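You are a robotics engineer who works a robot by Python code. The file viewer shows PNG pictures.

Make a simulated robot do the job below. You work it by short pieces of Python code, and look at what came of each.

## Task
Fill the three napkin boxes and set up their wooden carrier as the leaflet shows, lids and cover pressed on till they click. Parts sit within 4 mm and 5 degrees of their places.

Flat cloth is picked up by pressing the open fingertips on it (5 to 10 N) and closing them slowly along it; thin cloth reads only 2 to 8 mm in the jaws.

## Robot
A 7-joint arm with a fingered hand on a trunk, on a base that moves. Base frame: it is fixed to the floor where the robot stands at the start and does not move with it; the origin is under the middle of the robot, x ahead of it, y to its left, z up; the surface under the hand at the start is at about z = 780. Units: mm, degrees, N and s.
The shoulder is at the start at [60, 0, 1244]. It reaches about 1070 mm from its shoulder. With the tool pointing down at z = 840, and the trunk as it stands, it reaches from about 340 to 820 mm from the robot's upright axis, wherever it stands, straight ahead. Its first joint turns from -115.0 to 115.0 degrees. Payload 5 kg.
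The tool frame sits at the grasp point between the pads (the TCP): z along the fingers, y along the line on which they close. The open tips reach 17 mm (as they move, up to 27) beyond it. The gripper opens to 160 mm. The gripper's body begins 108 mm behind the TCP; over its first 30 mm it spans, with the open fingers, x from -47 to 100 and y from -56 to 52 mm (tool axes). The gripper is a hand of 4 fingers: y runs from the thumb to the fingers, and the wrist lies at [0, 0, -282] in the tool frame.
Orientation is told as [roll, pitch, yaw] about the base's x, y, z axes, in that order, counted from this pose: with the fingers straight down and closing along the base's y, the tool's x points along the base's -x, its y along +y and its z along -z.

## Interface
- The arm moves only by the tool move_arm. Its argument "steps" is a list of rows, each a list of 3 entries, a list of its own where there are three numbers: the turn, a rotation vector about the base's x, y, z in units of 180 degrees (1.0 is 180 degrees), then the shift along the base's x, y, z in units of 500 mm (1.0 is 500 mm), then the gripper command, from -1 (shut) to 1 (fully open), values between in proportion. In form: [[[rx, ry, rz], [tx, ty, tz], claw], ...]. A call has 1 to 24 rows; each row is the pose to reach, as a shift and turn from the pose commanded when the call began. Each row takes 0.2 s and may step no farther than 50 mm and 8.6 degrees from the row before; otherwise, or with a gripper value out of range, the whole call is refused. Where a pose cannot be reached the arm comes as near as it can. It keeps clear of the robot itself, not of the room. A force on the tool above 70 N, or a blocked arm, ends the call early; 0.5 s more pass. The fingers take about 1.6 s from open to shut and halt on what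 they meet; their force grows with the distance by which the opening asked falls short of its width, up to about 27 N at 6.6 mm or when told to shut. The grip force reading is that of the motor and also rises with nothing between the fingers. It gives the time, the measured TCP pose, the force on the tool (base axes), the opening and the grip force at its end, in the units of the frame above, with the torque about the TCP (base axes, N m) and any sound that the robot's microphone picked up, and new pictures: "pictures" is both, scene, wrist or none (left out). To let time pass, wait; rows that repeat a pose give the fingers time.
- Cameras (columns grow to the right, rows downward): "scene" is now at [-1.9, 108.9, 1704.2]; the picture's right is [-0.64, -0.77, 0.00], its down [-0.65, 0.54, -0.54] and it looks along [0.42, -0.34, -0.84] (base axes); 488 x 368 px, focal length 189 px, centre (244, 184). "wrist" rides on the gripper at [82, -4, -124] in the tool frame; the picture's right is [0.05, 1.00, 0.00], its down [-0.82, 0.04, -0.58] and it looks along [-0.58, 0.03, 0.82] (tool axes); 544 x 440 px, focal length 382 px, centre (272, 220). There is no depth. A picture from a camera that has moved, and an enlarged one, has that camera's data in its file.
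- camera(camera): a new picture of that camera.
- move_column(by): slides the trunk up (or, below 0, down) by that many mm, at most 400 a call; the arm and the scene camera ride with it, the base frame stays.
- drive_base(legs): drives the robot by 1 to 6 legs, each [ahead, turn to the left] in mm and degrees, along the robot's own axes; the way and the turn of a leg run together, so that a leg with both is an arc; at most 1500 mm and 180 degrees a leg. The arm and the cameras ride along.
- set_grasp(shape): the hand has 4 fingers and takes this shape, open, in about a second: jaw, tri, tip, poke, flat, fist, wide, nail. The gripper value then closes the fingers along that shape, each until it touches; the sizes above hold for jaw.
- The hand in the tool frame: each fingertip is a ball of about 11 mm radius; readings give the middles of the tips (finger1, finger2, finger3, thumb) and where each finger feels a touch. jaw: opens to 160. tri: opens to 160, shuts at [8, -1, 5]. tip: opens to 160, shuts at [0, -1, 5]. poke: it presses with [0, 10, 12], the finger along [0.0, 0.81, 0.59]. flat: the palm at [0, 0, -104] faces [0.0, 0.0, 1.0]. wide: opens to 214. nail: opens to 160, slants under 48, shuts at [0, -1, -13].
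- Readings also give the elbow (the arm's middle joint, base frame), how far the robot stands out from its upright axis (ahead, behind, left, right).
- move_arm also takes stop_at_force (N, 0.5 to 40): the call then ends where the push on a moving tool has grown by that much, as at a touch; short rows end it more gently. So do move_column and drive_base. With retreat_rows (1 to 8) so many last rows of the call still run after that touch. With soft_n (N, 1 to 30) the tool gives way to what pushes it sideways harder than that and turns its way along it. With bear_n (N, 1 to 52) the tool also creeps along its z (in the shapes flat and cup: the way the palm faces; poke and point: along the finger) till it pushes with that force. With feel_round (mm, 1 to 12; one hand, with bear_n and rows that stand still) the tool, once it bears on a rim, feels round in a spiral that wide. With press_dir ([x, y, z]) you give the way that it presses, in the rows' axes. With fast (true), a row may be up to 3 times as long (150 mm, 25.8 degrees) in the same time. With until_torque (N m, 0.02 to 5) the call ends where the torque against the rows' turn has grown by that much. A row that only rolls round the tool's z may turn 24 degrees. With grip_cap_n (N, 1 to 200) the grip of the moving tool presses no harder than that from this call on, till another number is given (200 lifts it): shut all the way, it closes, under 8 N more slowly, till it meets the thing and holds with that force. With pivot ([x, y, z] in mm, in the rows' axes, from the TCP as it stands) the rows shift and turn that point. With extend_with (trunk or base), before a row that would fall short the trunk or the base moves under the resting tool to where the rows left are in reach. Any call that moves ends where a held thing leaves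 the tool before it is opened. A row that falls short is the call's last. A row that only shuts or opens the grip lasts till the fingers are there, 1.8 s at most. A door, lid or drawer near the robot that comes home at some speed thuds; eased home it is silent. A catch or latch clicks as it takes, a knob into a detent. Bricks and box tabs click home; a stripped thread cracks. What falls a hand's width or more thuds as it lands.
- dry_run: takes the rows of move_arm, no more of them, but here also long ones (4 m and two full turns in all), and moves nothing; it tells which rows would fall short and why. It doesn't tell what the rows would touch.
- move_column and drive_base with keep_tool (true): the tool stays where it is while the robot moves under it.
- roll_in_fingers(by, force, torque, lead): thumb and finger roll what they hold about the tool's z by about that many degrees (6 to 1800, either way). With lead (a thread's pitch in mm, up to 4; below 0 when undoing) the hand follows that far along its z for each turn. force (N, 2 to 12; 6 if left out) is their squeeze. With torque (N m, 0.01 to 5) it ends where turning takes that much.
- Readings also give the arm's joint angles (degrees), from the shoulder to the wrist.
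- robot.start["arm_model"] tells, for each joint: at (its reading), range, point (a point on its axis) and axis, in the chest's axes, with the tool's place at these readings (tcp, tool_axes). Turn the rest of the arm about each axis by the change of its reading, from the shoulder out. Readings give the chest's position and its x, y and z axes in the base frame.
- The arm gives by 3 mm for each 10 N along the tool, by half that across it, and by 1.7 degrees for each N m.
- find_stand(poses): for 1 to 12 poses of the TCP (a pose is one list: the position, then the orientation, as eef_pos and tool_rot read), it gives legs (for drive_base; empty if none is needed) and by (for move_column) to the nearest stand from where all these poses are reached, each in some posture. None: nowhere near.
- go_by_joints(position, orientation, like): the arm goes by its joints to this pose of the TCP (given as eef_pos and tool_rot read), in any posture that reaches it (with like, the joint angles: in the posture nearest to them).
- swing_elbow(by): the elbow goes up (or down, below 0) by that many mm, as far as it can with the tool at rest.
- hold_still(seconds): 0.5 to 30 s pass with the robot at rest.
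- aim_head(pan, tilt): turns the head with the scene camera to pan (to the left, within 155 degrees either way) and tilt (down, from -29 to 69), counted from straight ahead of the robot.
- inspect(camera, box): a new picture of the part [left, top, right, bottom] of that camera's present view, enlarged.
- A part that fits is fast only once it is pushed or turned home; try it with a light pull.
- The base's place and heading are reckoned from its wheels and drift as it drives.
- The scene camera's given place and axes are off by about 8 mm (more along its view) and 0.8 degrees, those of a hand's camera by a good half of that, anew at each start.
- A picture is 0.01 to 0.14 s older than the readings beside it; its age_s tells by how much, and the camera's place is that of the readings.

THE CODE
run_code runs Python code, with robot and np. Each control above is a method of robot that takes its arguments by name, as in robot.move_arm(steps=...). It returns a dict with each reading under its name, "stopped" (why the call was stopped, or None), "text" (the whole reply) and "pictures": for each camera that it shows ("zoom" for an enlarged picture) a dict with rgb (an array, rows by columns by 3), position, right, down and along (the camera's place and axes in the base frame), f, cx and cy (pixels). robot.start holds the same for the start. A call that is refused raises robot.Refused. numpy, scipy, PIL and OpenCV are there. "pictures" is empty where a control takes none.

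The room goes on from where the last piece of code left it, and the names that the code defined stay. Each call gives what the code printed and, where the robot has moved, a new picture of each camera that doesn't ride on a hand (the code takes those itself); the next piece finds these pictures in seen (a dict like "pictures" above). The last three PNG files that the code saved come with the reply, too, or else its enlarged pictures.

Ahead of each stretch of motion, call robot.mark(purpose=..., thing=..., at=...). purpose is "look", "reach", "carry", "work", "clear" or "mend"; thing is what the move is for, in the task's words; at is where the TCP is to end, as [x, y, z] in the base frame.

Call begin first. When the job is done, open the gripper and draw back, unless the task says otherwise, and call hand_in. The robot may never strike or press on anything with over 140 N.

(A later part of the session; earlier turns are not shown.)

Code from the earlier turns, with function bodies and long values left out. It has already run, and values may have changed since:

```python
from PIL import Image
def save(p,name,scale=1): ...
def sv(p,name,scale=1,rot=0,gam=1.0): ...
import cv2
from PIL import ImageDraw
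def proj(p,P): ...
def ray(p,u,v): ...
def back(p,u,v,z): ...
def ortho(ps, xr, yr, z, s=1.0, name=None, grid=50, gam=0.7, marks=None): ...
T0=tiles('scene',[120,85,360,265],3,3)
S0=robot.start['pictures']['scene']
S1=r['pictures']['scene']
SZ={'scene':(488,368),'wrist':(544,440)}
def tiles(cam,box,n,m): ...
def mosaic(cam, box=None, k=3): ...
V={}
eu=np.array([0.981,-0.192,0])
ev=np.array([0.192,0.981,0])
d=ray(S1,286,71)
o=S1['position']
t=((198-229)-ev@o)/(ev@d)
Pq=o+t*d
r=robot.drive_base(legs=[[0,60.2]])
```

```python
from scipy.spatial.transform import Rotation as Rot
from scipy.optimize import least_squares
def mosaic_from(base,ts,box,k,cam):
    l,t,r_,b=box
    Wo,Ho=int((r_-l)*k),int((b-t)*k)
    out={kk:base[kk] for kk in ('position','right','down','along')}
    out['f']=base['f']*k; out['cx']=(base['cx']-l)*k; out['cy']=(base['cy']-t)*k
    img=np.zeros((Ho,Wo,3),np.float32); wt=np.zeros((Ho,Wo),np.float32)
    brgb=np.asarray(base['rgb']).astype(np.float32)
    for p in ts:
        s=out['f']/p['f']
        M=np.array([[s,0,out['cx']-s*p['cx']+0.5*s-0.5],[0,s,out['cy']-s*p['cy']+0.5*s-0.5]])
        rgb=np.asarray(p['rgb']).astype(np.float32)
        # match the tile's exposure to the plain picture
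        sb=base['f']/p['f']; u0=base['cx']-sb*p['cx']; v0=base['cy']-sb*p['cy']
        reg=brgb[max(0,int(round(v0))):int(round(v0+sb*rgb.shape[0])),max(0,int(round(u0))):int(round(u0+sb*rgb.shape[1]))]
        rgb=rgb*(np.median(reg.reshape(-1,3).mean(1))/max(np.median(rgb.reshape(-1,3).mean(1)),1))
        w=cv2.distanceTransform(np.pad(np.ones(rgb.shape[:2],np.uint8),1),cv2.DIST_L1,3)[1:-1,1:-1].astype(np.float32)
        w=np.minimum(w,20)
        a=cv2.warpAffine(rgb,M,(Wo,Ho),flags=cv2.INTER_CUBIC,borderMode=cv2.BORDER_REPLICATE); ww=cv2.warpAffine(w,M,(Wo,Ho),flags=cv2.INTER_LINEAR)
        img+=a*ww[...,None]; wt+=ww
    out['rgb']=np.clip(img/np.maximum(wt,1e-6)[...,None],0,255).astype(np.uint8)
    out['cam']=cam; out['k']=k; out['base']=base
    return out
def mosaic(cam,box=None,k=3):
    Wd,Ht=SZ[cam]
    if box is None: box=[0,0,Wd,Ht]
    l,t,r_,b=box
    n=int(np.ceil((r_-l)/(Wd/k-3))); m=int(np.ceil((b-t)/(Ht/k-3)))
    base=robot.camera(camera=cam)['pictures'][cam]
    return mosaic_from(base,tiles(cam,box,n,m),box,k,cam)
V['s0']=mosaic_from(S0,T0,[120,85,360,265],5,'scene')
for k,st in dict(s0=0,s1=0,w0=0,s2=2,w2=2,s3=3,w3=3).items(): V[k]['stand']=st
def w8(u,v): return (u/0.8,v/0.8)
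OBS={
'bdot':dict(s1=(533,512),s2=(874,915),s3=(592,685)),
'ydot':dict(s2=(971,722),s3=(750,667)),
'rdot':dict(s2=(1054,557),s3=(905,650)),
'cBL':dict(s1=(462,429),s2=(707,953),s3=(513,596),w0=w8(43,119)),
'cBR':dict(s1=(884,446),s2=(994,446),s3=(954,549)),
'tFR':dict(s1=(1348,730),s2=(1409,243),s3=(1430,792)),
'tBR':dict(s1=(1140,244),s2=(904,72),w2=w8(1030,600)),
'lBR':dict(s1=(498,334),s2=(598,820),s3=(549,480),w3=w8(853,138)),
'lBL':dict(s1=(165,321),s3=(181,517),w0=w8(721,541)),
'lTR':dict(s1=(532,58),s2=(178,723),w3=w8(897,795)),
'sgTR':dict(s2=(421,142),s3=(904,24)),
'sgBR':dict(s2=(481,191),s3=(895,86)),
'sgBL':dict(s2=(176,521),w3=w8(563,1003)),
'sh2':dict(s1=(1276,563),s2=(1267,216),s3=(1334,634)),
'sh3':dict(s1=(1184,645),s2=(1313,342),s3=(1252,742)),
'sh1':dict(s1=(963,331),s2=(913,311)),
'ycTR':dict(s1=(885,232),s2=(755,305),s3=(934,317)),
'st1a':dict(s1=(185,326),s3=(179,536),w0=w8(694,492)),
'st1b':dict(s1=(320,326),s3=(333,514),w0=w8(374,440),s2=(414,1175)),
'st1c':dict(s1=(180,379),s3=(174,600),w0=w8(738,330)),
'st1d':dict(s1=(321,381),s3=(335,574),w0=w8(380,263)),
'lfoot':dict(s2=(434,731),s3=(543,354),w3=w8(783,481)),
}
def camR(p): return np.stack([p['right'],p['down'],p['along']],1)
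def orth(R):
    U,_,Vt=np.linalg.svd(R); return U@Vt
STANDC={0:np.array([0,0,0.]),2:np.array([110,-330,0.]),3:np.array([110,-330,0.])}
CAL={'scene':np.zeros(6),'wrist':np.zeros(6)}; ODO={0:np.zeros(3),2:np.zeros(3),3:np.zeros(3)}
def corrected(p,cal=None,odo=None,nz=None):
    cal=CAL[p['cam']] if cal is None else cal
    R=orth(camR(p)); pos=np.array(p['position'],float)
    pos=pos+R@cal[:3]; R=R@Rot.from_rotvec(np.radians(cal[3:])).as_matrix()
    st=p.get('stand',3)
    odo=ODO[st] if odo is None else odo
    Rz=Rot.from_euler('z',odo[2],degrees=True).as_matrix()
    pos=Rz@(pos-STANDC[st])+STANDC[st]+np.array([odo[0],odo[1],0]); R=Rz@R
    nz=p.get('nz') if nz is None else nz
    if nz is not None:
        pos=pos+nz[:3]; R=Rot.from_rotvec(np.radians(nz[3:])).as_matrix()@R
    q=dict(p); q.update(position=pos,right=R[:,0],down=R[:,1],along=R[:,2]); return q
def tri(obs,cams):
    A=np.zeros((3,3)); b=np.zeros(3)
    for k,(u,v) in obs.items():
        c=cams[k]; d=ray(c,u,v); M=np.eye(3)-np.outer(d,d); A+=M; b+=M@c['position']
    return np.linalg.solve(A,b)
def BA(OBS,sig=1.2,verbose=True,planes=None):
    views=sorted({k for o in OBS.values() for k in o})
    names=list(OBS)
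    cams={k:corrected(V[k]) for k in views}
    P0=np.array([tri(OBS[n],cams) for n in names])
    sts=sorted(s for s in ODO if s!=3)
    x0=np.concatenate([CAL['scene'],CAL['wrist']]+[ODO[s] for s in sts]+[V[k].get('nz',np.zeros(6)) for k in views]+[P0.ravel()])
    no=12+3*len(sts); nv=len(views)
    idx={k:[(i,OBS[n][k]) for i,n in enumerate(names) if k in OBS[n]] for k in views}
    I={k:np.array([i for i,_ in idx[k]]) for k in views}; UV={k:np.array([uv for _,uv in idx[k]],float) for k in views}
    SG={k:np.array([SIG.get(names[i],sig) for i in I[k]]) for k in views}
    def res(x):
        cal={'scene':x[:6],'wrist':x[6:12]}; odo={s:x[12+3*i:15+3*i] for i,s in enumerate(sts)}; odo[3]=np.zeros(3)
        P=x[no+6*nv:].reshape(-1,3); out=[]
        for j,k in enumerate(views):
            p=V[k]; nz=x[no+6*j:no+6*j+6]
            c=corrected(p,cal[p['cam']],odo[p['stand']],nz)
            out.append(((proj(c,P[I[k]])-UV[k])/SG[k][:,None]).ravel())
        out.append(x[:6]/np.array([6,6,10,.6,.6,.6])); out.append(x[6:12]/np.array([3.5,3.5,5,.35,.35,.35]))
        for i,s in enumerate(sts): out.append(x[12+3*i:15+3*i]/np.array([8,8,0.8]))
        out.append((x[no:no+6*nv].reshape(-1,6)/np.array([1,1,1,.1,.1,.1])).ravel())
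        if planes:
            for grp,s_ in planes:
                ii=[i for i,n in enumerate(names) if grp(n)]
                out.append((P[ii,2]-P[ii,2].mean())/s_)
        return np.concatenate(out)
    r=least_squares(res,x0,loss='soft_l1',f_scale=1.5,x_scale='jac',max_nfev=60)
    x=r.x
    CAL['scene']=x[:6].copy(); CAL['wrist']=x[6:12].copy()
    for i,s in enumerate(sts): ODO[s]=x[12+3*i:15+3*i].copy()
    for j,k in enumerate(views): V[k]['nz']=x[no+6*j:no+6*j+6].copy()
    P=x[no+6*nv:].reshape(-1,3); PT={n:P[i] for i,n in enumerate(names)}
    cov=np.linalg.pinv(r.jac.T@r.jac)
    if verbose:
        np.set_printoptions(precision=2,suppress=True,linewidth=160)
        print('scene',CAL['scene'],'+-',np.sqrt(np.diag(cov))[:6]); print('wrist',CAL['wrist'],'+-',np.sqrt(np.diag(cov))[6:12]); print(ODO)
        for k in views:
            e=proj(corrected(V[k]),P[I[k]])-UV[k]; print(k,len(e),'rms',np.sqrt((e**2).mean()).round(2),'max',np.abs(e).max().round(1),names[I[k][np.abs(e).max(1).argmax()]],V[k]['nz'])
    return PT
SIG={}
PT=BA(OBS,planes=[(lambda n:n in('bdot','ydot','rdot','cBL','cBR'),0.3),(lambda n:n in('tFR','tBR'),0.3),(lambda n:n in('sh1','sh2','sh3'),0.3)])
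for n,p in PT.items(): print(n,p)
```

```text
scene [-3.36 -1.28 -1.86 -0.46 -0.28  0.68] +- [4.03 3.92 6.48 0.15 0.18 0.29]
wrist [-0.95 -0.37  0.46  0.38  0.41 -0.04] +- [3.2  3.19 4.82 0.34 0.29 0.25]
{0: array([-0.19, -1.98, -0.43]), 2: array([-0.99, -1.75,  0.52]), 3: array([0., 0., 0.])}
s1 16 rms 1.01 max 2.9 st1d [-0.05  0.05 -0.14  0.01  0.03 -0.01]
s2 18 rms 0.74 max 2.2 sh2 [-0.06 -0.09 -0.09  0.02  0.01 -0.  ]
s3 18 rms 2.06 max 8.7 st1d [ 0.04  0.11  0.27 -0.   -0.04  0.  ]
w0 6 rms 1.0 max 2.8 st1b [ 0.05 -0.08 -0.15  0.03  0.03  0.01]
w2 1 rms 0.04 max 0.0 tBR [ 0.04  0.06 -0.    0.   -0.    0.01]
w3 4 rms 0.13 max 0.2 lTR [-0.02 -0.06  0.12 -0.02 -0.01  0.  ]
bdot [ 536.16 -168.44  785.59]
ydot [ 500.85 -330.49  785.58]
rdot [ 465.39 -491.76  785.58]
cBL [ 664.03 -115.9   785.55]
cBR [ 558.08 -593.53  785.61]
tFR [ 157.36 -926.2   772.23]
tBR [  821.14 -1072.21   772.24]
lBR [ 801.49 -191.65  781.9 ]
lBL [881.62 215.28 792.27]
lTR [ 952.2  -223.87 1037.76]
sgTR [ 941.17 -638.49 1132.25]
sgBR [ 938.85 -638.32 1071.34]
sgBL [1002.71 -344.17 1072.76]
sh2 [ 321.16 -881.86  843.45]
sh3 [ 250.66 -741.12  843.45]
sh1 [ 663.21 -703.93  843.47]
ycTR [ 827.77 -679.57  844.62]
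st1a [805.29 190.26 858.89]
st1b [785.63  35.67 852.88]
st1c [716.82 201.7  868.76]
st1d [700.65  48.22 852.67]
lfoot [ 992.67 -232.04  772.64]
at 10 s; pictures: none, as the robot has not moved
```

```python
for n in ('st1a','st1b','st1c','st1d','lBL','lBR'): OBS.pop(n)
def rect(c,o,ex,ey,xr,yr,s):
    W=int((xr[1]-xr[0])*s); H=int((yr[1]-yr[0])*s)
    X=xr[0]+(np.arange(W)+.5)/s; Y=yr[1]-(np.arange(H)+.5)/s
    P=o+X[None,:,None]*ex+Y[:,None,None]*ey
    uv=proj(c,P).astype(np.float32)-0.5
    rgb=c['rgb']
    # anti-alias if the source is much finer
    mid=P[H//2,W//2]; res=c['f']/np.linalg.norm(mid-c['position'])
    if res>1.5*s: rgb=cv2.GaussianBlur(rgb,(0,0),0.4*res/s)
    im=cv2.remap(rgb,uv[...,0],uv[...,1],cv2.INTER_CUBIC)
    m=(uv[...,0]>=1)&(uv[...,0]<=rgb.shape[1]-2)&(uv[...,1]>=1)&(uv[...,1]<=rgb.shape[0]-2)&(((P-c['position'])@c['along'])>0)
    im[~m]=0
    return im,m
def planematch(tag,views,ref,o,ex,ey,xr,yr,s=2.0,half=9,srch=6,nmax=40,thr=0.85,mind=15,blur=1.3,sig=0.7,ql=0.03):
    cams={k:corrected(V[k]) for k in views}; G={};M={}
    for k in views:
        im,m=rect(cams[k],o,ex,ey,xr,yr,s)
        g=np.log(im.astype(np.float32).mean(2)+10)
        b=blur*s*(0.5 if V[k]['cam']=='scene' else 0.75)
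        G[k]=cv2.GaussianBlur(g,(0,0),b)-cv2.GaussianBlur(g,(0,0),6*s); M[k]=m
    h=int(half*s); sr=int(srch*s)
    mm=cv2.erode(M[ref].astype(np.uint8),np.ones((2*h+9,2*h+9),np.uint8),borderValue=0)
    pts=cv2.goodFeaturesToTrack(G[ref],nmax,ql,mind*s,mask=mm,blockSize=int(5*s))
    out={}
    if pts is None: return out
    def toP(x,y): return o+(xr[0]+(x+.5)/s)*ex+(yr[1]-(y+.5)/s)*ey
    for n,(x,y) in enumerate(pts.reshape(-1,2).astype(int)):
        T=G[ref][y-h:y+h+1,x-h:x+h+1]; ob={ref:tuple(proj(cams[ref],toP(x,y)))}
        for k in views:
            if k==ref: continue
            y0,y1,x0,x1=y-h-sr,y+h+sr+1,x-h-sr,x+h+sr+1
            if y0<0 or x0<0 or y1>G[k].shape[0] or x1>G[k].shape[1] or not M[k][y0:y1,x0:x1].all(): continue
            C=cv2.matchTemplate(G[k][y0:y1,x0:x1],T,cv2.TM_CCOEFF_NORMED)
            j,i=np.unravel_index(C.argmax(),C.shape)
            if C[j,i]<thr or min(i,j)==0 or max(i,j)==2*sr: continue
            gx=(C[j,i+1]-C[j,i-1])/2; gy=(C[j+1,i]-C[j-1,i])/2
            Hh=np.array([[C[j,i+1]+C[j,i-1]-2*C[j,i],(C[j+1,i+1]+C[j-1,i-1]-C[j+1,i-1]-C[j-1,i+1])/4],[0,C[j+1,i]+C[j-1,i]-2*C[j,i]]]); Hh[1,0]=Hh[0,1]
            ev_=np.linalg.eigvalsh(-Hh)
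            if ev_[0]<0.12*ev_[1] or ev_[0]<=0: continue
            d=-np.linalg.solve(Hh,[gx,gy])
            if np.abs(d).max()>1: continue
            ob[k]=tuple(proj(cams[k],toP(x+i-sr+d[0],y+j-sr+d[1])))
        if len(ob)>1: out[f'{tag}{n}']=ob; SIG[f'{tag}{n}']=sig
    print(tag,len(out),{k:sum(k in o_ for o_ in out.values()) for k in views})
    return out
ez=np.array([0,0,1.])
ang=np.arctan2(*(PT['bdot']-PT['rdot'])[[1,0]])-np.pi/2
ea=np.array([np.cos(ang),np.sin(ang),0]); eb=np.cross(ez,ea); print(np.degrees(ang))
lex=-eb; ley=PT['lTR']-np.array([801.5,-191.6,779]); ley-=lex*(ley@lex); ley/=np.linalg.norm(ley)
lo=PT['lTR']
allv=['s0','s1','s2','s3','w0','w3']
O2=dict(OBS)
O2.update(planematch('L',allv,'s3',lo,lex,ley,(-425,5),(-305,5),nmax=60,srch=10))
O2.update(planematch('C',['s0','s1','s2','s3'],'s2',PT['ydot']+ez*2,-eb,ea,(-260,260),(-170,130),nmax=45,half=7,thr=0.75,sig=1.2))
To=np.array([PT['ydot'][0],PT['ydot'][1],774])
O2.update(planematch('T',allv+['w2'],'s2',To,-eb,ea,(-420,660),(-220,500),nmax=60,half=12,thr=0.85,sig=1.2))
PT2=BA(O2,planes=[(lambda n:n in('bdot','ydot','rdot','cBL','cBR'),0.3),(lambda n:n in('tFR','tBR','lfoot'),0.5),(lambda n:n in('sh1','sh2','sh3'),0.3)])
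for n in OBS: print(n,PT2[n])
```

```text
-12.3459812281859
L 42 {'s0': 37, 's1': 35, 's2': 22, 's3': 42, 'w0': 27, 'w3': 8}
C 20 {'s0': 6, 's1': 7, 's2': 20, 's3': 18}
T 16 {'s0': 0, 's1': 0, 's2': 16, 's3': 16, 'w0': 0, 'w3': 1, 'w2': 0}
scene [-2.66 -3.58  0.52 -0.36 -0.28  0.75] +- [2.74 3.05 4.89 0.1  0.16 0.25]
wrist [-1.57 -0.39  0.27 -0.01  0.32 -0.16] +- [3.02 3.17 4.79 0.22 0.21 0.23]
{0: array([-2.24, -3.26, -0.29]), 2: array([ 0.4 , -0.62,  0.66]), 3: array([0., 0., 0.])}
s0 43 rms 0.1 max 0.6 C9 [-0.18 -0.1   0.07 -0.    0.02 -0.03]
s1 52 rms 0.31 max 1.4 C9 [ 0.08 -0.17  0.18  0.01 -0.   -0.04]
s2 74 rms 0.35 max 2.8 sh2 [ 0.05  0.12 -0.38  0.02 -0.03  0.03]
s3 88 rms 0.25 max 1.3 sh2 [ 0.26  0.28  0.15 -0.02 -0.01  0.02]
w0 28 rms 0.05 max 0.1 L58 [ 0.07  0.21  0.06  0.02 -0.01  0.04]
w2 1 rms 0.07 max 0.1 tBR [-0.04 -0.13  0.04 -0.01  0.   -0.01]
w3 12 rms 0.12 max 0.3 sgBL [-0.23 -0.22 -0.13  0.    0.02 -0.01]
bdot [ 539.   -170.77  785.4 ]
ydot [ 503.84 -332.77  785.39]
rdot [ 468.6  -493.9   785.39]
cBL [ 666.5  -118.08  785.35]
cBR [ 561.44 -595.65  785.42]
tFR [ 161.03 -927.95  772.02]
tBR [  825.61 -1074.43   772.09]
lTR [ 952.07 -225.26 1039.7 ]
sgTR [ 939.63 -637.64 1135.78]
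sgBR [ 937.66 -637.68 1075.03]
sgBL [1001.21 -344.8  1075.79]
sh2 [ 324.6  -883.86  842.97]
sh3 [ 254.07 -743.24  842.96]
sh1 [ 666.82 -706.29  843.  ]
ycTR [ 830.45 -680.95  845.63]
lfoot [ 996.23 -233.86  772.06]
at 10 s; pictures: none, as the robot has not moved
```

```python
OBSALL=O2; PT=PT2
ANG=np.degrees(np.arctan2(*(PT['bdot']-PT['rdot'])[[1,0]]))-90
ea=np.array([np.cos(np.radians(ANG)),np.sin(np.radians(ANG)),0]); eb=np.cross(ez,ea)
ORG=np.array([PT['ydot'][0],PT['ydot'][1],0.]); RC=np.stack([ea,eb,ez],1)
print(ANG,ORG)
def toB(p): return ORG+np.asarray(p,float)@RC.T
def toC(P): return (np.asarray(P,float)-ORG)@RC
def camC(k):
    c=corrected(V[k] if isinstance(k,str) else k); q=dict(c)
    q['position']=toC(c['position'])
    for n in('right','down','along'): q[n]=c[n]@RC
    return q
ortho(camC('s2'),(-220,500),(-680,450),772,1.4,'a.png')
ortho(camC('s3'),(-220,500),(-300,660),772,1.6,'b.png')
ortho(camC('s2'),(140,460),(-200,200),890,3.2,'c.png',grid=20)
print(toC([109.5,-333,0]))
```

```text
-12.291173176122825 [ 503.84 -332.77    0.  ]
[-385.25  -84.18    0.  ]
at 10 s; pictures: a.png, b.png, c.png
```

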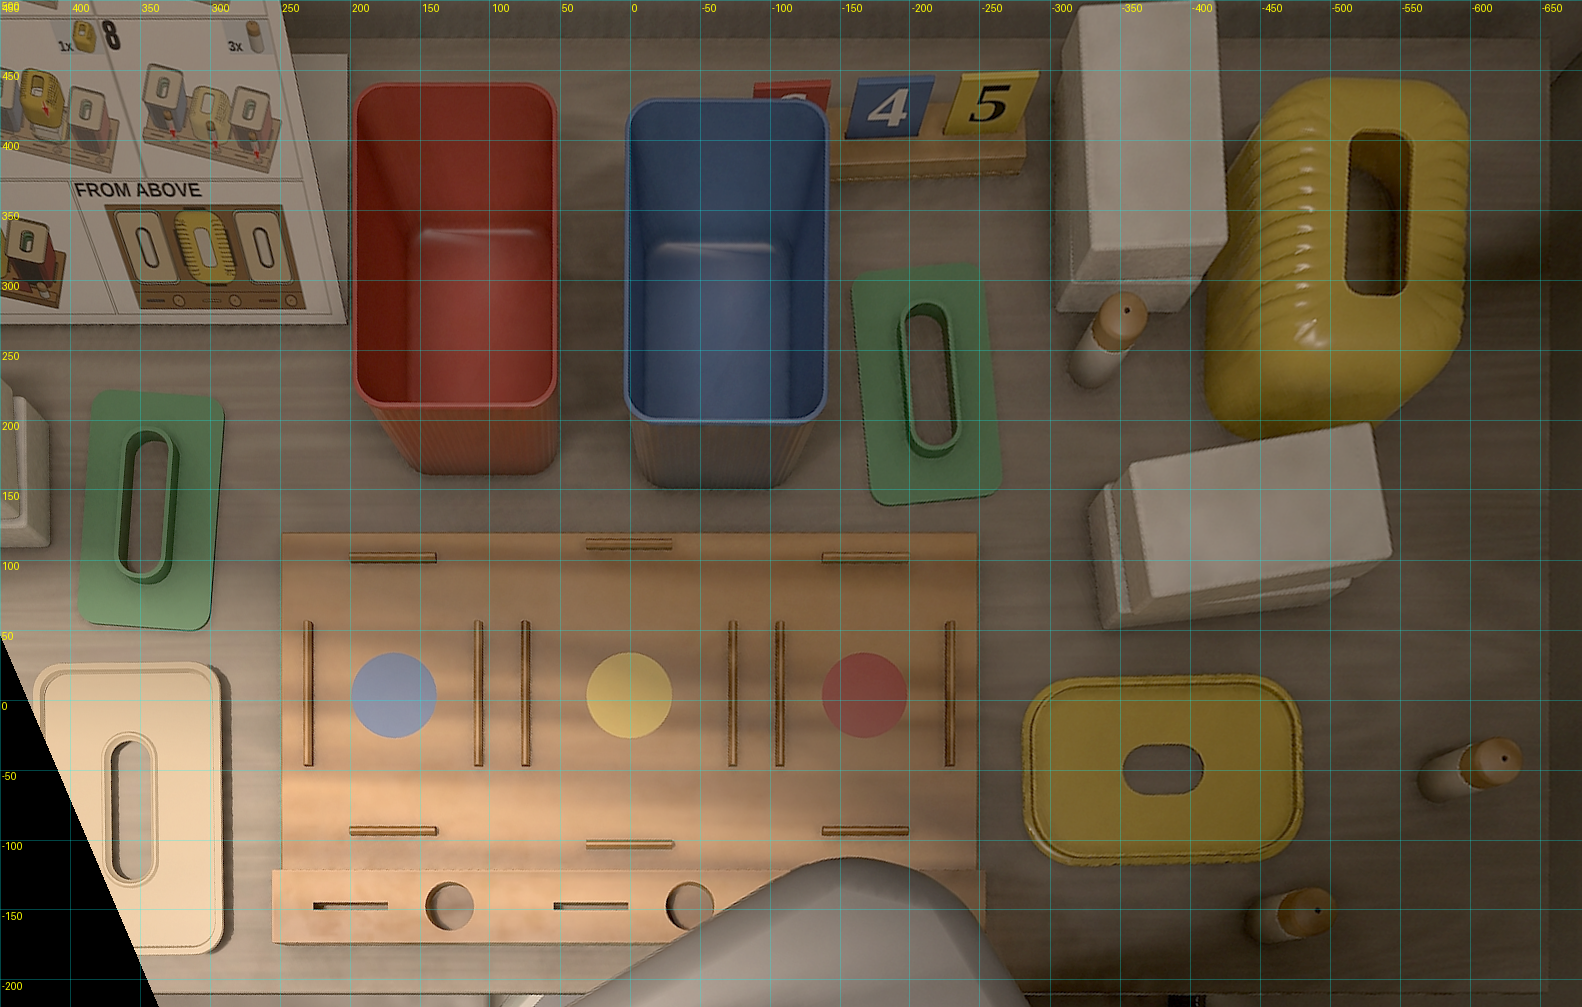

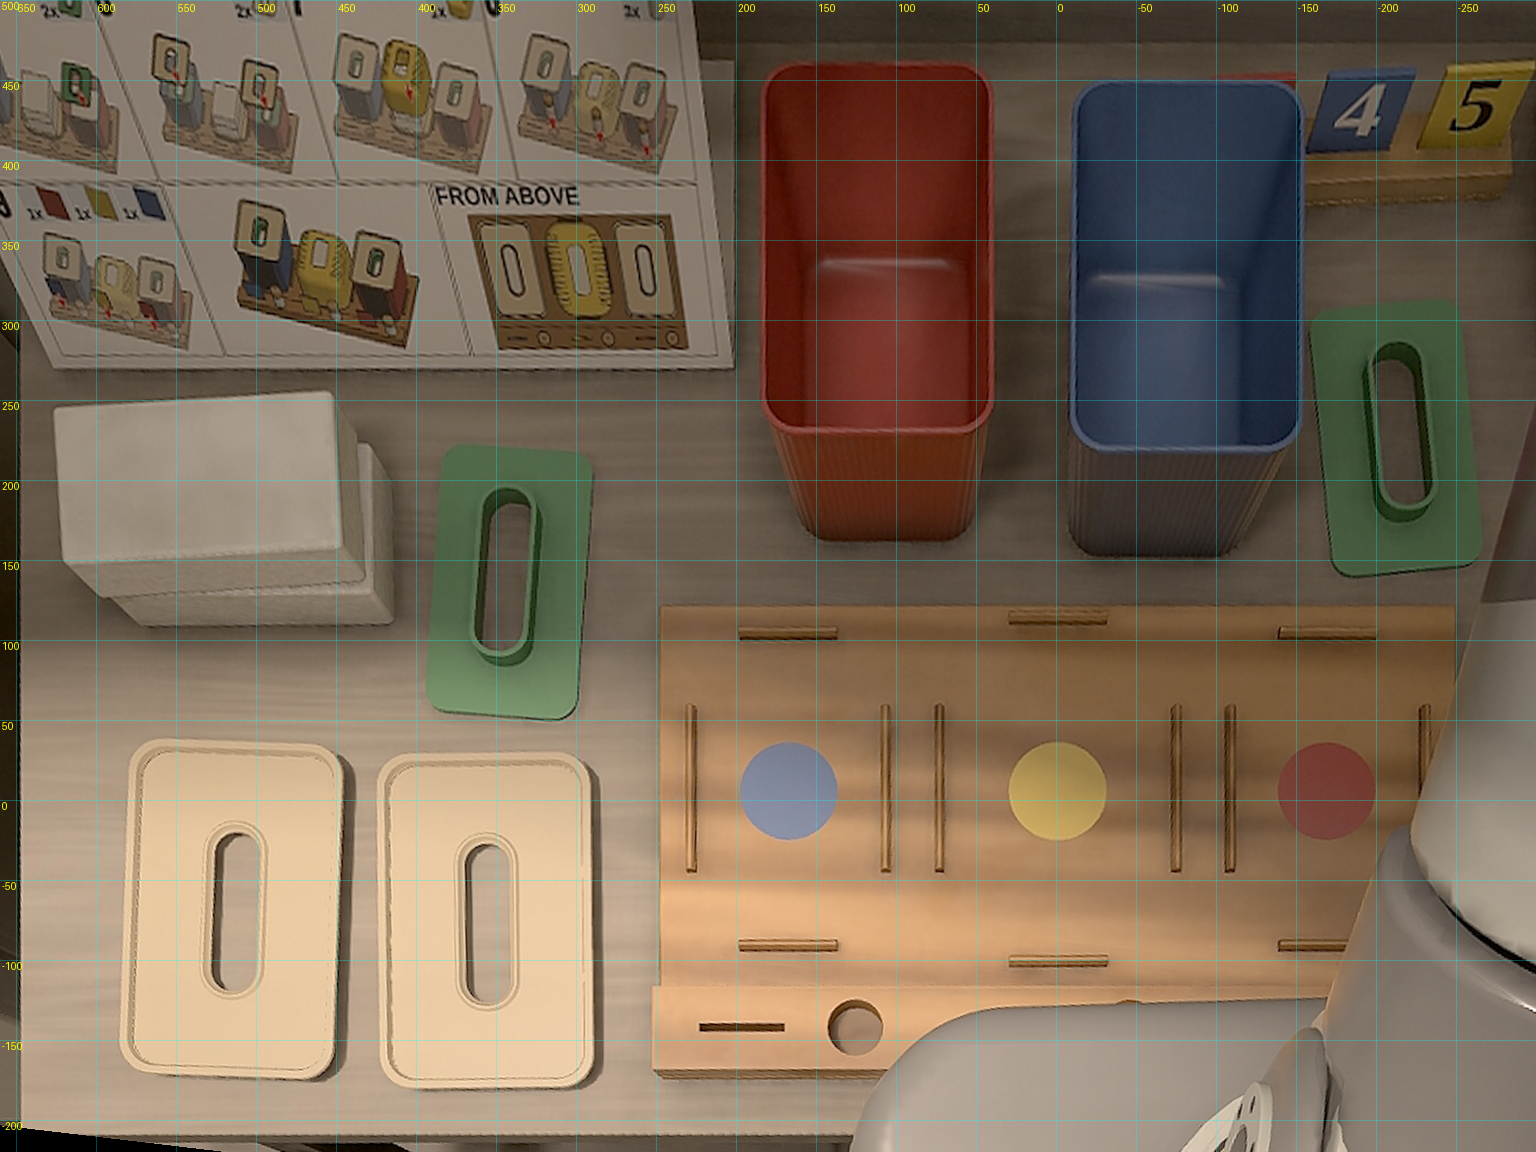

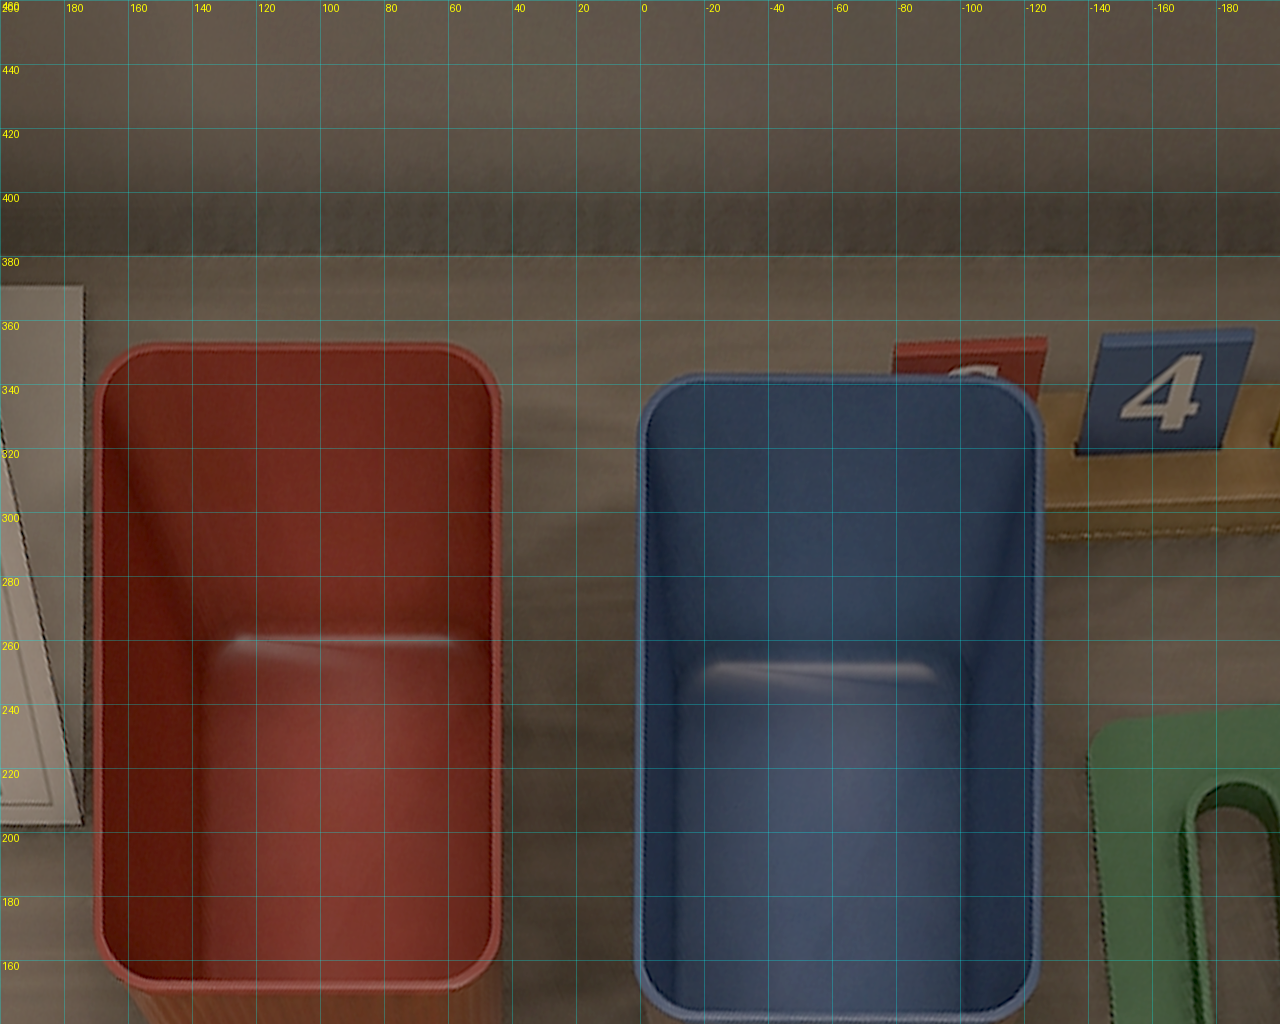

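```python
from scipy.ndimage import map_coordinates, gaussian_filter1d
def rrect(a,b,z,th,L,W,r,n=120,corners=True,tilt=(0,0)):
    # L along a, W along b (at th=0). returns points and outward normals; fixed topology
    pts=[];nr=[]
    ns=n//8; hl,hw=L/2,W/2
    for sgn in (1,-1):
        t=np.linspace(-1,1,2*ns+2)[1:-1]
        pts.append(np.stack([t*(hl-r),np.full_like(t,sgn*hw)],1)); nr.append(np.tile([0,sgn],(len(t),1)))
        t=np.linspace(-1,1,ns+2)[1:-1]
        pts.append(np.stack([np.full_like(t,sgn*hl),t*(hw-r)],1)); nr.append(np.tile([sgn,0],(len(t),1)))
    if corners:
        for sa in(1,-1):
            for sb in (1,-1):
                t=np.linspace(0,np.pi/2,ns//2+2)[1:-1]
                nn=np.stack([sa*np.cos(t),sb*np.sin(t)],1)
                pts.append(np.array([sa*(hl-r),sb*(hw-r)])+r*nn); nr.append(nn)
    p=np.concatenate(pts); nn=np.concatenate(nr).astype(float)
    R=(Rot.from_euler('z',th,degrees=True)*Rot.from_euler('xy',tilt,degrees=True)).as_matrix()
    return np.c_[p,np.zeros(len(p))]@R.T+[a,b,z], np.c_[nn,np.zeros(len(p))]@R.T
def feat_rgb(rgb): return np.log(rgb.astype(np.float32)+12)
def edgefit(model,x0,views,free=None,srch=(5,3,2,1.2),feat=None,pol=0,thr=0.02,show=None,mask=None,prior=None,verbose=True,margin=25):
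    # model(x)->(points,normals) in carrier frame. feat: rgb->scalar image (pol=+1: higher inside) or None for colour gradient
    x=np.array(x0,float); free=list(range(len(x))) if free is None else free
    cams={k:camC(k) for k in views}
    F={k:(feat(cams[k]['rgb'].astype(np.float32))[...,None] if feat else feat_rgb(cams[k]['rgb'])) for k in views}
    F={k:cv2.GaussianBlur(F[k],(0,0),0.8).reshape(F[k].shape) for k in views}
    for sr in srch:
        P,N=model(x); obs={}
        for k in views:
            c=cams[k]; uv=proj(c,P); T=np.cross(ez,N) if np.abs(N[:,2]).max()<0.5 else None
            if hasattr(model,'tang'): T=model.tang(x)
            t2=proj(c,P+T*0.1)-uv; t2/=np.linalg.norm(t2,axis=1)[:,None]
            n2=np.stack([-t2[:,1],t2[:,0]],1); dn=proj(c,P+N*0.1)-uv; n2*=np.sign((n2*dn).sum(1))[:,None]
            res=c['f']/np.linalg.norm(P.mean(0)-c['position']); R_=max(2.0,sr*res)
            s=np.arange(-np.ceil(R_)-2,np.ceil(R_)+2.01,0.25)
            prof=0
            for off in(-2,-1,0,1,2):
                q=uv[:,None,:]+n2[:,None,:]*s[None,:,None]+t2[:,None,:]*off*max(1,res*0.5)-0.5
                prof=prof+np.stack([map_coordinates(F[k][...,ch],[q[...,1],q[...,0]],order=1,mode='nearest') for ch in range(F[k].shape[2])],-1)/5
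            g=gaussian_filter1d(prof,2.0,axis=1,order=1)*4
            g=np.linalg.norm(g,axis=2) if pol==0 else -pol*g[...,0]
            g[:,np.abs(s)>R_]=0
            j=g.argmax(1); gm=g.max(1)
            Hh,Ww=F[k].shape[:2]
            ok=(gm>thr)&(np.abs(s[j])<R_-0.3)&(uv[:,0]>R_+2)&(uv[:,0]<Ww-R_-2)&(uv[:,1]>R_+2)&(uv[:,1]<Hh-R_-2)
            if mask: ok&=mask(k,P,N,uv,c)
            obs[k]=(np.where(ok)[0],(uv+n2*s[j][:,None])[ok],n2[ok])
        def res_(y):
            xx=x.copy(); xx[free]=y; P,_=model(xx)
            out=[((proj(cams[k],P[i])-q)*n).sum(1) for k,(i,q,n) in obs.items()]
            if prior: out.append(np.array([(xx[i]-m)/s_ for i,m,s_ in prior]))
            out.append((y-x[free])*1e-3)
            return np.concatenate(out)
        r=least_squares(res_,x[free],loss='cauchy',f_scale=0.7); x[free]=r.x
    P,N=model(x)
    if verbose: print(np.round(x,2),{k:(len(i),round(float(np.median(np.abs(((proj(cams[k],P[i])-q)*n).sum(1)))),2)) for k,(i,q,n) in obs.items() if len(i)})
    if show: overlay([P],views,show,margin=margin)
    return x
def overlay(Ps,views,name,margin=25,h=560,gam=0.7,cols=None):
    ims=[]
    for k in views:
        c=camC(k); uvs=[proj(c,P) for P in Ps]; uv=np.concatenate(uvs); Hh,Ww=c['rgb'].shape[:2]
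        l,t=np.maximum(uv.min(0)-margin,0).astype(int); r_,b=np.minimum(uv.max(0)+margin,[Ww,Hh]).astype(int)
        if r_-l<10 or b-t<10: continue
        sc=min(h/(b-t),800/(r_-l))
        im=Image.fromarray(((c['rgb'][t:b,l:r_]/255.)**gam*255).astype(np.uint8)).resize((int((r_-l)*sc),int((b-t)*sc)),Image.BICUBIC); d=ImageDraw.Draw(im)
        for n,uv in enumerate(uvs):
            col=[(0,255,255),(255,0,255),(255,255,0),(0,255,0)][n%4]
            for u,v in (uv-[l,t])*sc: d.ellipse([u-1,v-1,u+1,v+1],fill=col)
        d.text((3,3),k if isinstance(k,str) else '',fill=(255,255,0)); ims.append(im)
    Wt=sum(i.width for i in ims); out=Image.new('RGB',(Wt,max(i.height for i in ims))); x=0
    for i in ims: out.paste(i,(x,0)); x+=i.width
    out.save(name)
RR=lambda x: rrect(*x)
RRs=lambda x: rrect(*x,corners=False)
red=edgefit(RR,[252,107,895,0,202,126,20],['s2','s3','w3'],show='a.png')
blue=edgefit(RR,[242,-63,895,0,202,126,20],['s2','s3','w3'],show='b.png')
p1=edgefit(RRs,[155,505,848,4,158,88,4][:3]+[94,158,88,4],['s1','s3','w0','s0'],free=[0,1,2,3,4,5],show='c.png')
```

```text
[245.57 105.77 900.05   0.01 194.49 120.37  18.13] {'s2': (118, 0.27), 's3': (112, 0.25), 'w3': (75, 0.27)}
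[242.01 -62.44 889.23  -0.4  201.31 122.45  23.27] {'s2': (114, 0.43), 's3': (110, 0.8), 'w3': (32, 0.47)}
[150.17 498.83 853.27  93.44 165.91  89.78   4.  ] {'s1': (78, 0.07), 's3': (65, 0.03), 'w0': (85, 0.05), 's0': (79, 0.2)}
at 10 s; pictures: a.png, b.png
```

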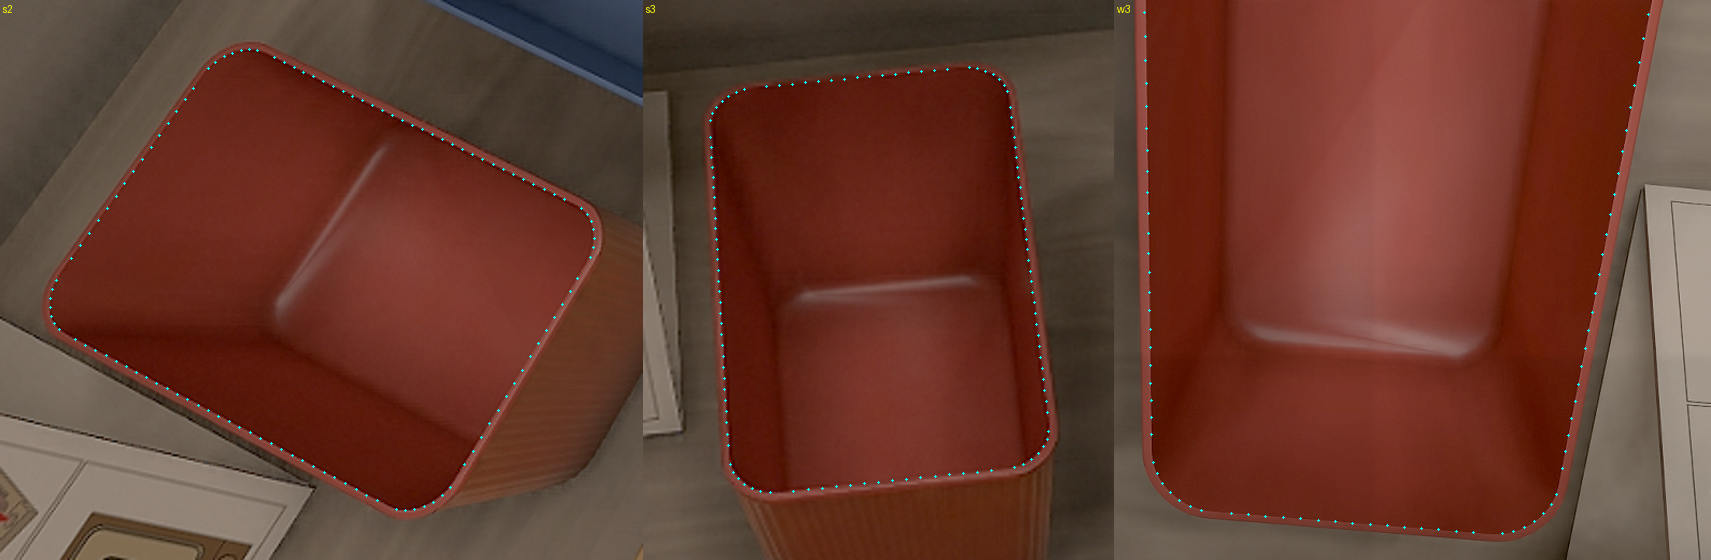

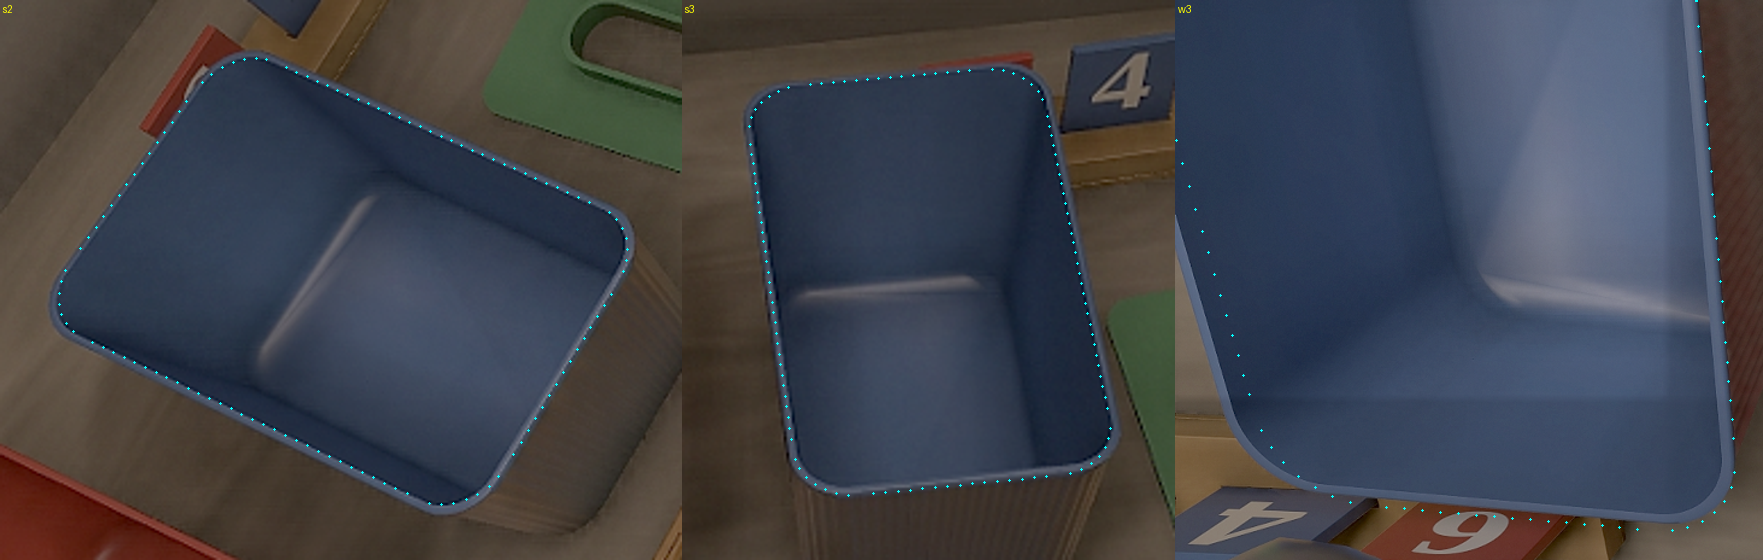

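```python
lum=lambda a: np.log(a.mean(2)+12)
blue=edgefit(RR,[236,-62,900,0,194.5,120.4,18],['s2','s3','w3'],feat=lum,pol=-1,srch=(3,2,1.2))
red=edgefit(RR,red,['s2','s3','w3'],feat=lum,pol=-1,srch=(2,1.2))
ortho(camC('s2'),(-200,480),(-660,-250),853,2,'a.png',grid=20)
yel=lambda a: (a[...,0]+a[...,1]-2*a[...,2])/(a.sum(2)+30)
grn=lambda a: (2*a[...,1]-a[...,0]-a[...,2])/(a.sum(2)+30)
ybase=edgefit(RR,[-50,-378,778,90,198,134,35],['s0','s1','s2'],feat=yel,pol=1,thr=0.01,show='b.png')
lidB=edgefit(RR,[-78,356,778,0,208,134,24],['s0','s1','s3','s2'],feat=lum,pol=1,show='c.png')
lidA=edgefit(RR,[-70,514,778,-1.5,208,134,24],['s0','s1','s3','w0'],feat=lum,pol=1)
f1=edgefit(RR,[136,342,774,-3,168,94,12],['s0','s1','s2','s3','w0'],feat=grn,pol=1,thr=0.01)
f2=edgefit(RR,[225,-212,774,5,168,94,12],['s0','s2','s3'],feat=grn,pol=1,thr=0.01)
```

```text
[235.63 -61.62 899.99  -0.38 194.16 120.59  18.21] {'s2': (118, 0.25), 's3': (118, 0.25), 'w3': (56, 0.26)}
[245.67 105.8  899.85  -0.01 194.49 120.44  18.17] {'s2': (118, 0.25), 's3': (118, 0.25), 'w3': (75, 0.25)}
[ -50.77 -377.79  776.34   91.21  198.22  135.32   39.4 ] {'s0': (94, 0.24), 's1': (112, 0.23), 's2': (105, 0.03)}
[-81.17 350.79 790.4    0.72 205.14 130.74  20.35] {'s0': (118, 0.24), 's1': (118, 0.25), 's3': (118, 0.24), 's2': (73, 0.48)}
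[-74.4  506.12 791.05  -1.94 205.24 130.92  20.81] {'s0': (118, 0.24), 's1': (118, 0.24), 's3': (118, 0.25), 'w0': (34, 0.27)}
[133.38 340.03 777.01  -4.22 167.54  94.93  14.95] {'s0': (118, 0.25), 's1': (118, 0.25), 's2': (118, 0.25), 's3': (118, 0.25), 'w0': (115, 0.22)}
[ 222.31 -210.7   777.82    5.45  167.84   94.85   15.5 ] {'s0': (94, 0.24), 's2': (118, 0.01), 's3': (118, 0.01)}
at 10 s; pictures: a.png
```

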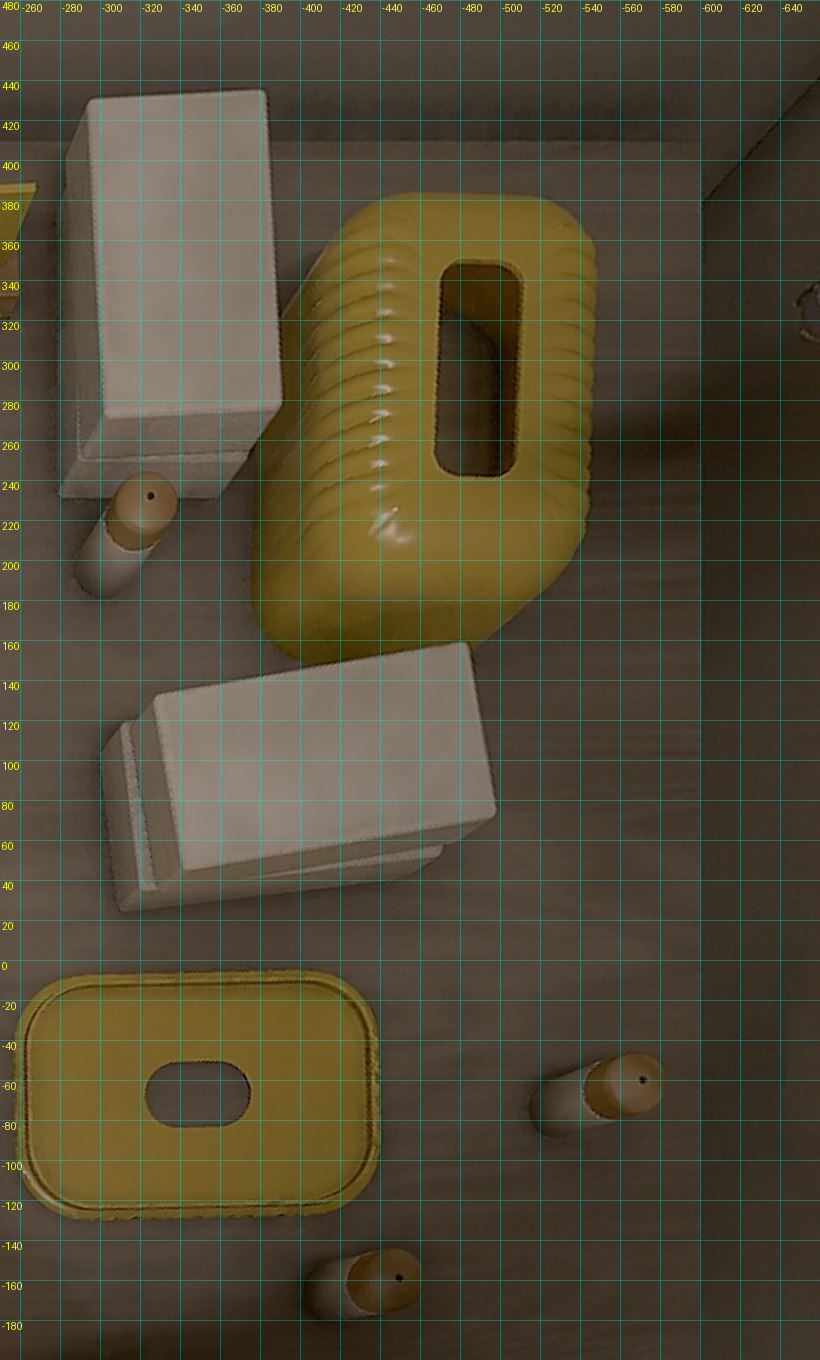

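```python
def overlay(Ps,views,name,margin=25,h=560,gam=0.7,cols=None):
    ims=[]; wmax=min(900,1700//min(len(views),3))
    for k in views:
        c=camC(k); uvs=[proj(c,P) for P in Ps]; uv=np.concatenate(uvs); Hh,Ww=c['rgb'].shape[:2]
        l,t=np.maximum(uv.min(0)-margin,0).astype(int); r_,b=np.minimum(uv.max(0)+margin,[Ww,Hh]).astype(int)
        if r_-l<10 or b-t<10: continue
        sc=min(h/(b-t),wmax/(r_-l))
        im=Image.fromarray(((c['rgb'][t:b,l:r_]/255.)**gam*255).astype(np.uint8)).resize((int((r_-l)*sc),int((b-t)*sc)),Image.BICUBIC); d=ImageDraw.Draw(im)
        for n,uv in enumerate(uvs):
            col=[(0,255,255),(255,0,255),(255,255,0),(0,255,0)][n%4]
            for u,v in (uv-[l,t])*sc: d.ellipse([u-1,v-1,u+1,v+1],fill=col)
        d.text((3,3),k if isinstance(k,str) else '',fill=(255,255,0)); ims.append(im)
    rows=[ims[i:i+3] for i in range(0,len(ims),3)]
    out=Image.new('RGB',(max(sum(i.width for i in r) for r in rows),sum(max(i.height for i in r) for r in rows))); y=0
    for r in rows:
        x=0
        for i in r: out.paste(i,(x,y)); x+=i.width
        y+=max(i.height for i in r)
    out.save(name)
p3=edgefit(RRs,[353,-342,853,2,160,90,4],['s0','s1','s2'],free=[0,1,2,3,4,5],feat=lum,pol=1,srch=(3,2,1.2))
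p2=edgefit(RRs,[103,-412,853,99.5,160,90,4],['s0','s1','s2'],free=[0,1,2,3,4,5],feat=lum,pol=1,srch=(3,2,1.2))
p1=edgefit(RRs,[150,496,853,93.4,160,90,4],['s1','s3','w0','s0'],free=[0,1,2,3,4,5],feat=lum,pol=1,srch=(3,2,1.2),show='a.png')
cslot=edgefit(RR,[282,-472,880,-1,104,41,12],['s0','s1','s2','w2'],feat=lum,pol=-1,srch=(8,5,3,2,1.2),show='b.png')
r=robot.inspect(camera='scene',box=[130,190,200,245]);sv(r['pictures']['zoom'],'c.png',2.4,0,1)
```

```text
[ 353.7  -342.65  852.17    3.    160.5    89.73    4.  ] {'s0': (90, 0.24), 's1': (90, 0.24), 's2': (90, 0.23)}
[ 102.1  -412.53  852.69   99.78  159.91   89.47    4.  ] {'s0': (90, 0.24), 's1': (90, 0.24), 's2': (90, 0.17)}
[150.55 495.37 852.98  93.4  159.17  89.86   4.  ] {'s1': (90, 0.01), 's3': (90, 0.0), 'w0': (90, 0.02), 's0': (90, 0.25)}
[ 282.59 -478.03  872.47   -2.25  103.74   40.86   12.8 ] {'s0': (118, 0.25), 's1': (112, 0.25), 's2': (118, 0.49), 'w2': (98, 0.06)}
at 10 s; pictures: a.png, b.png, c.png
```

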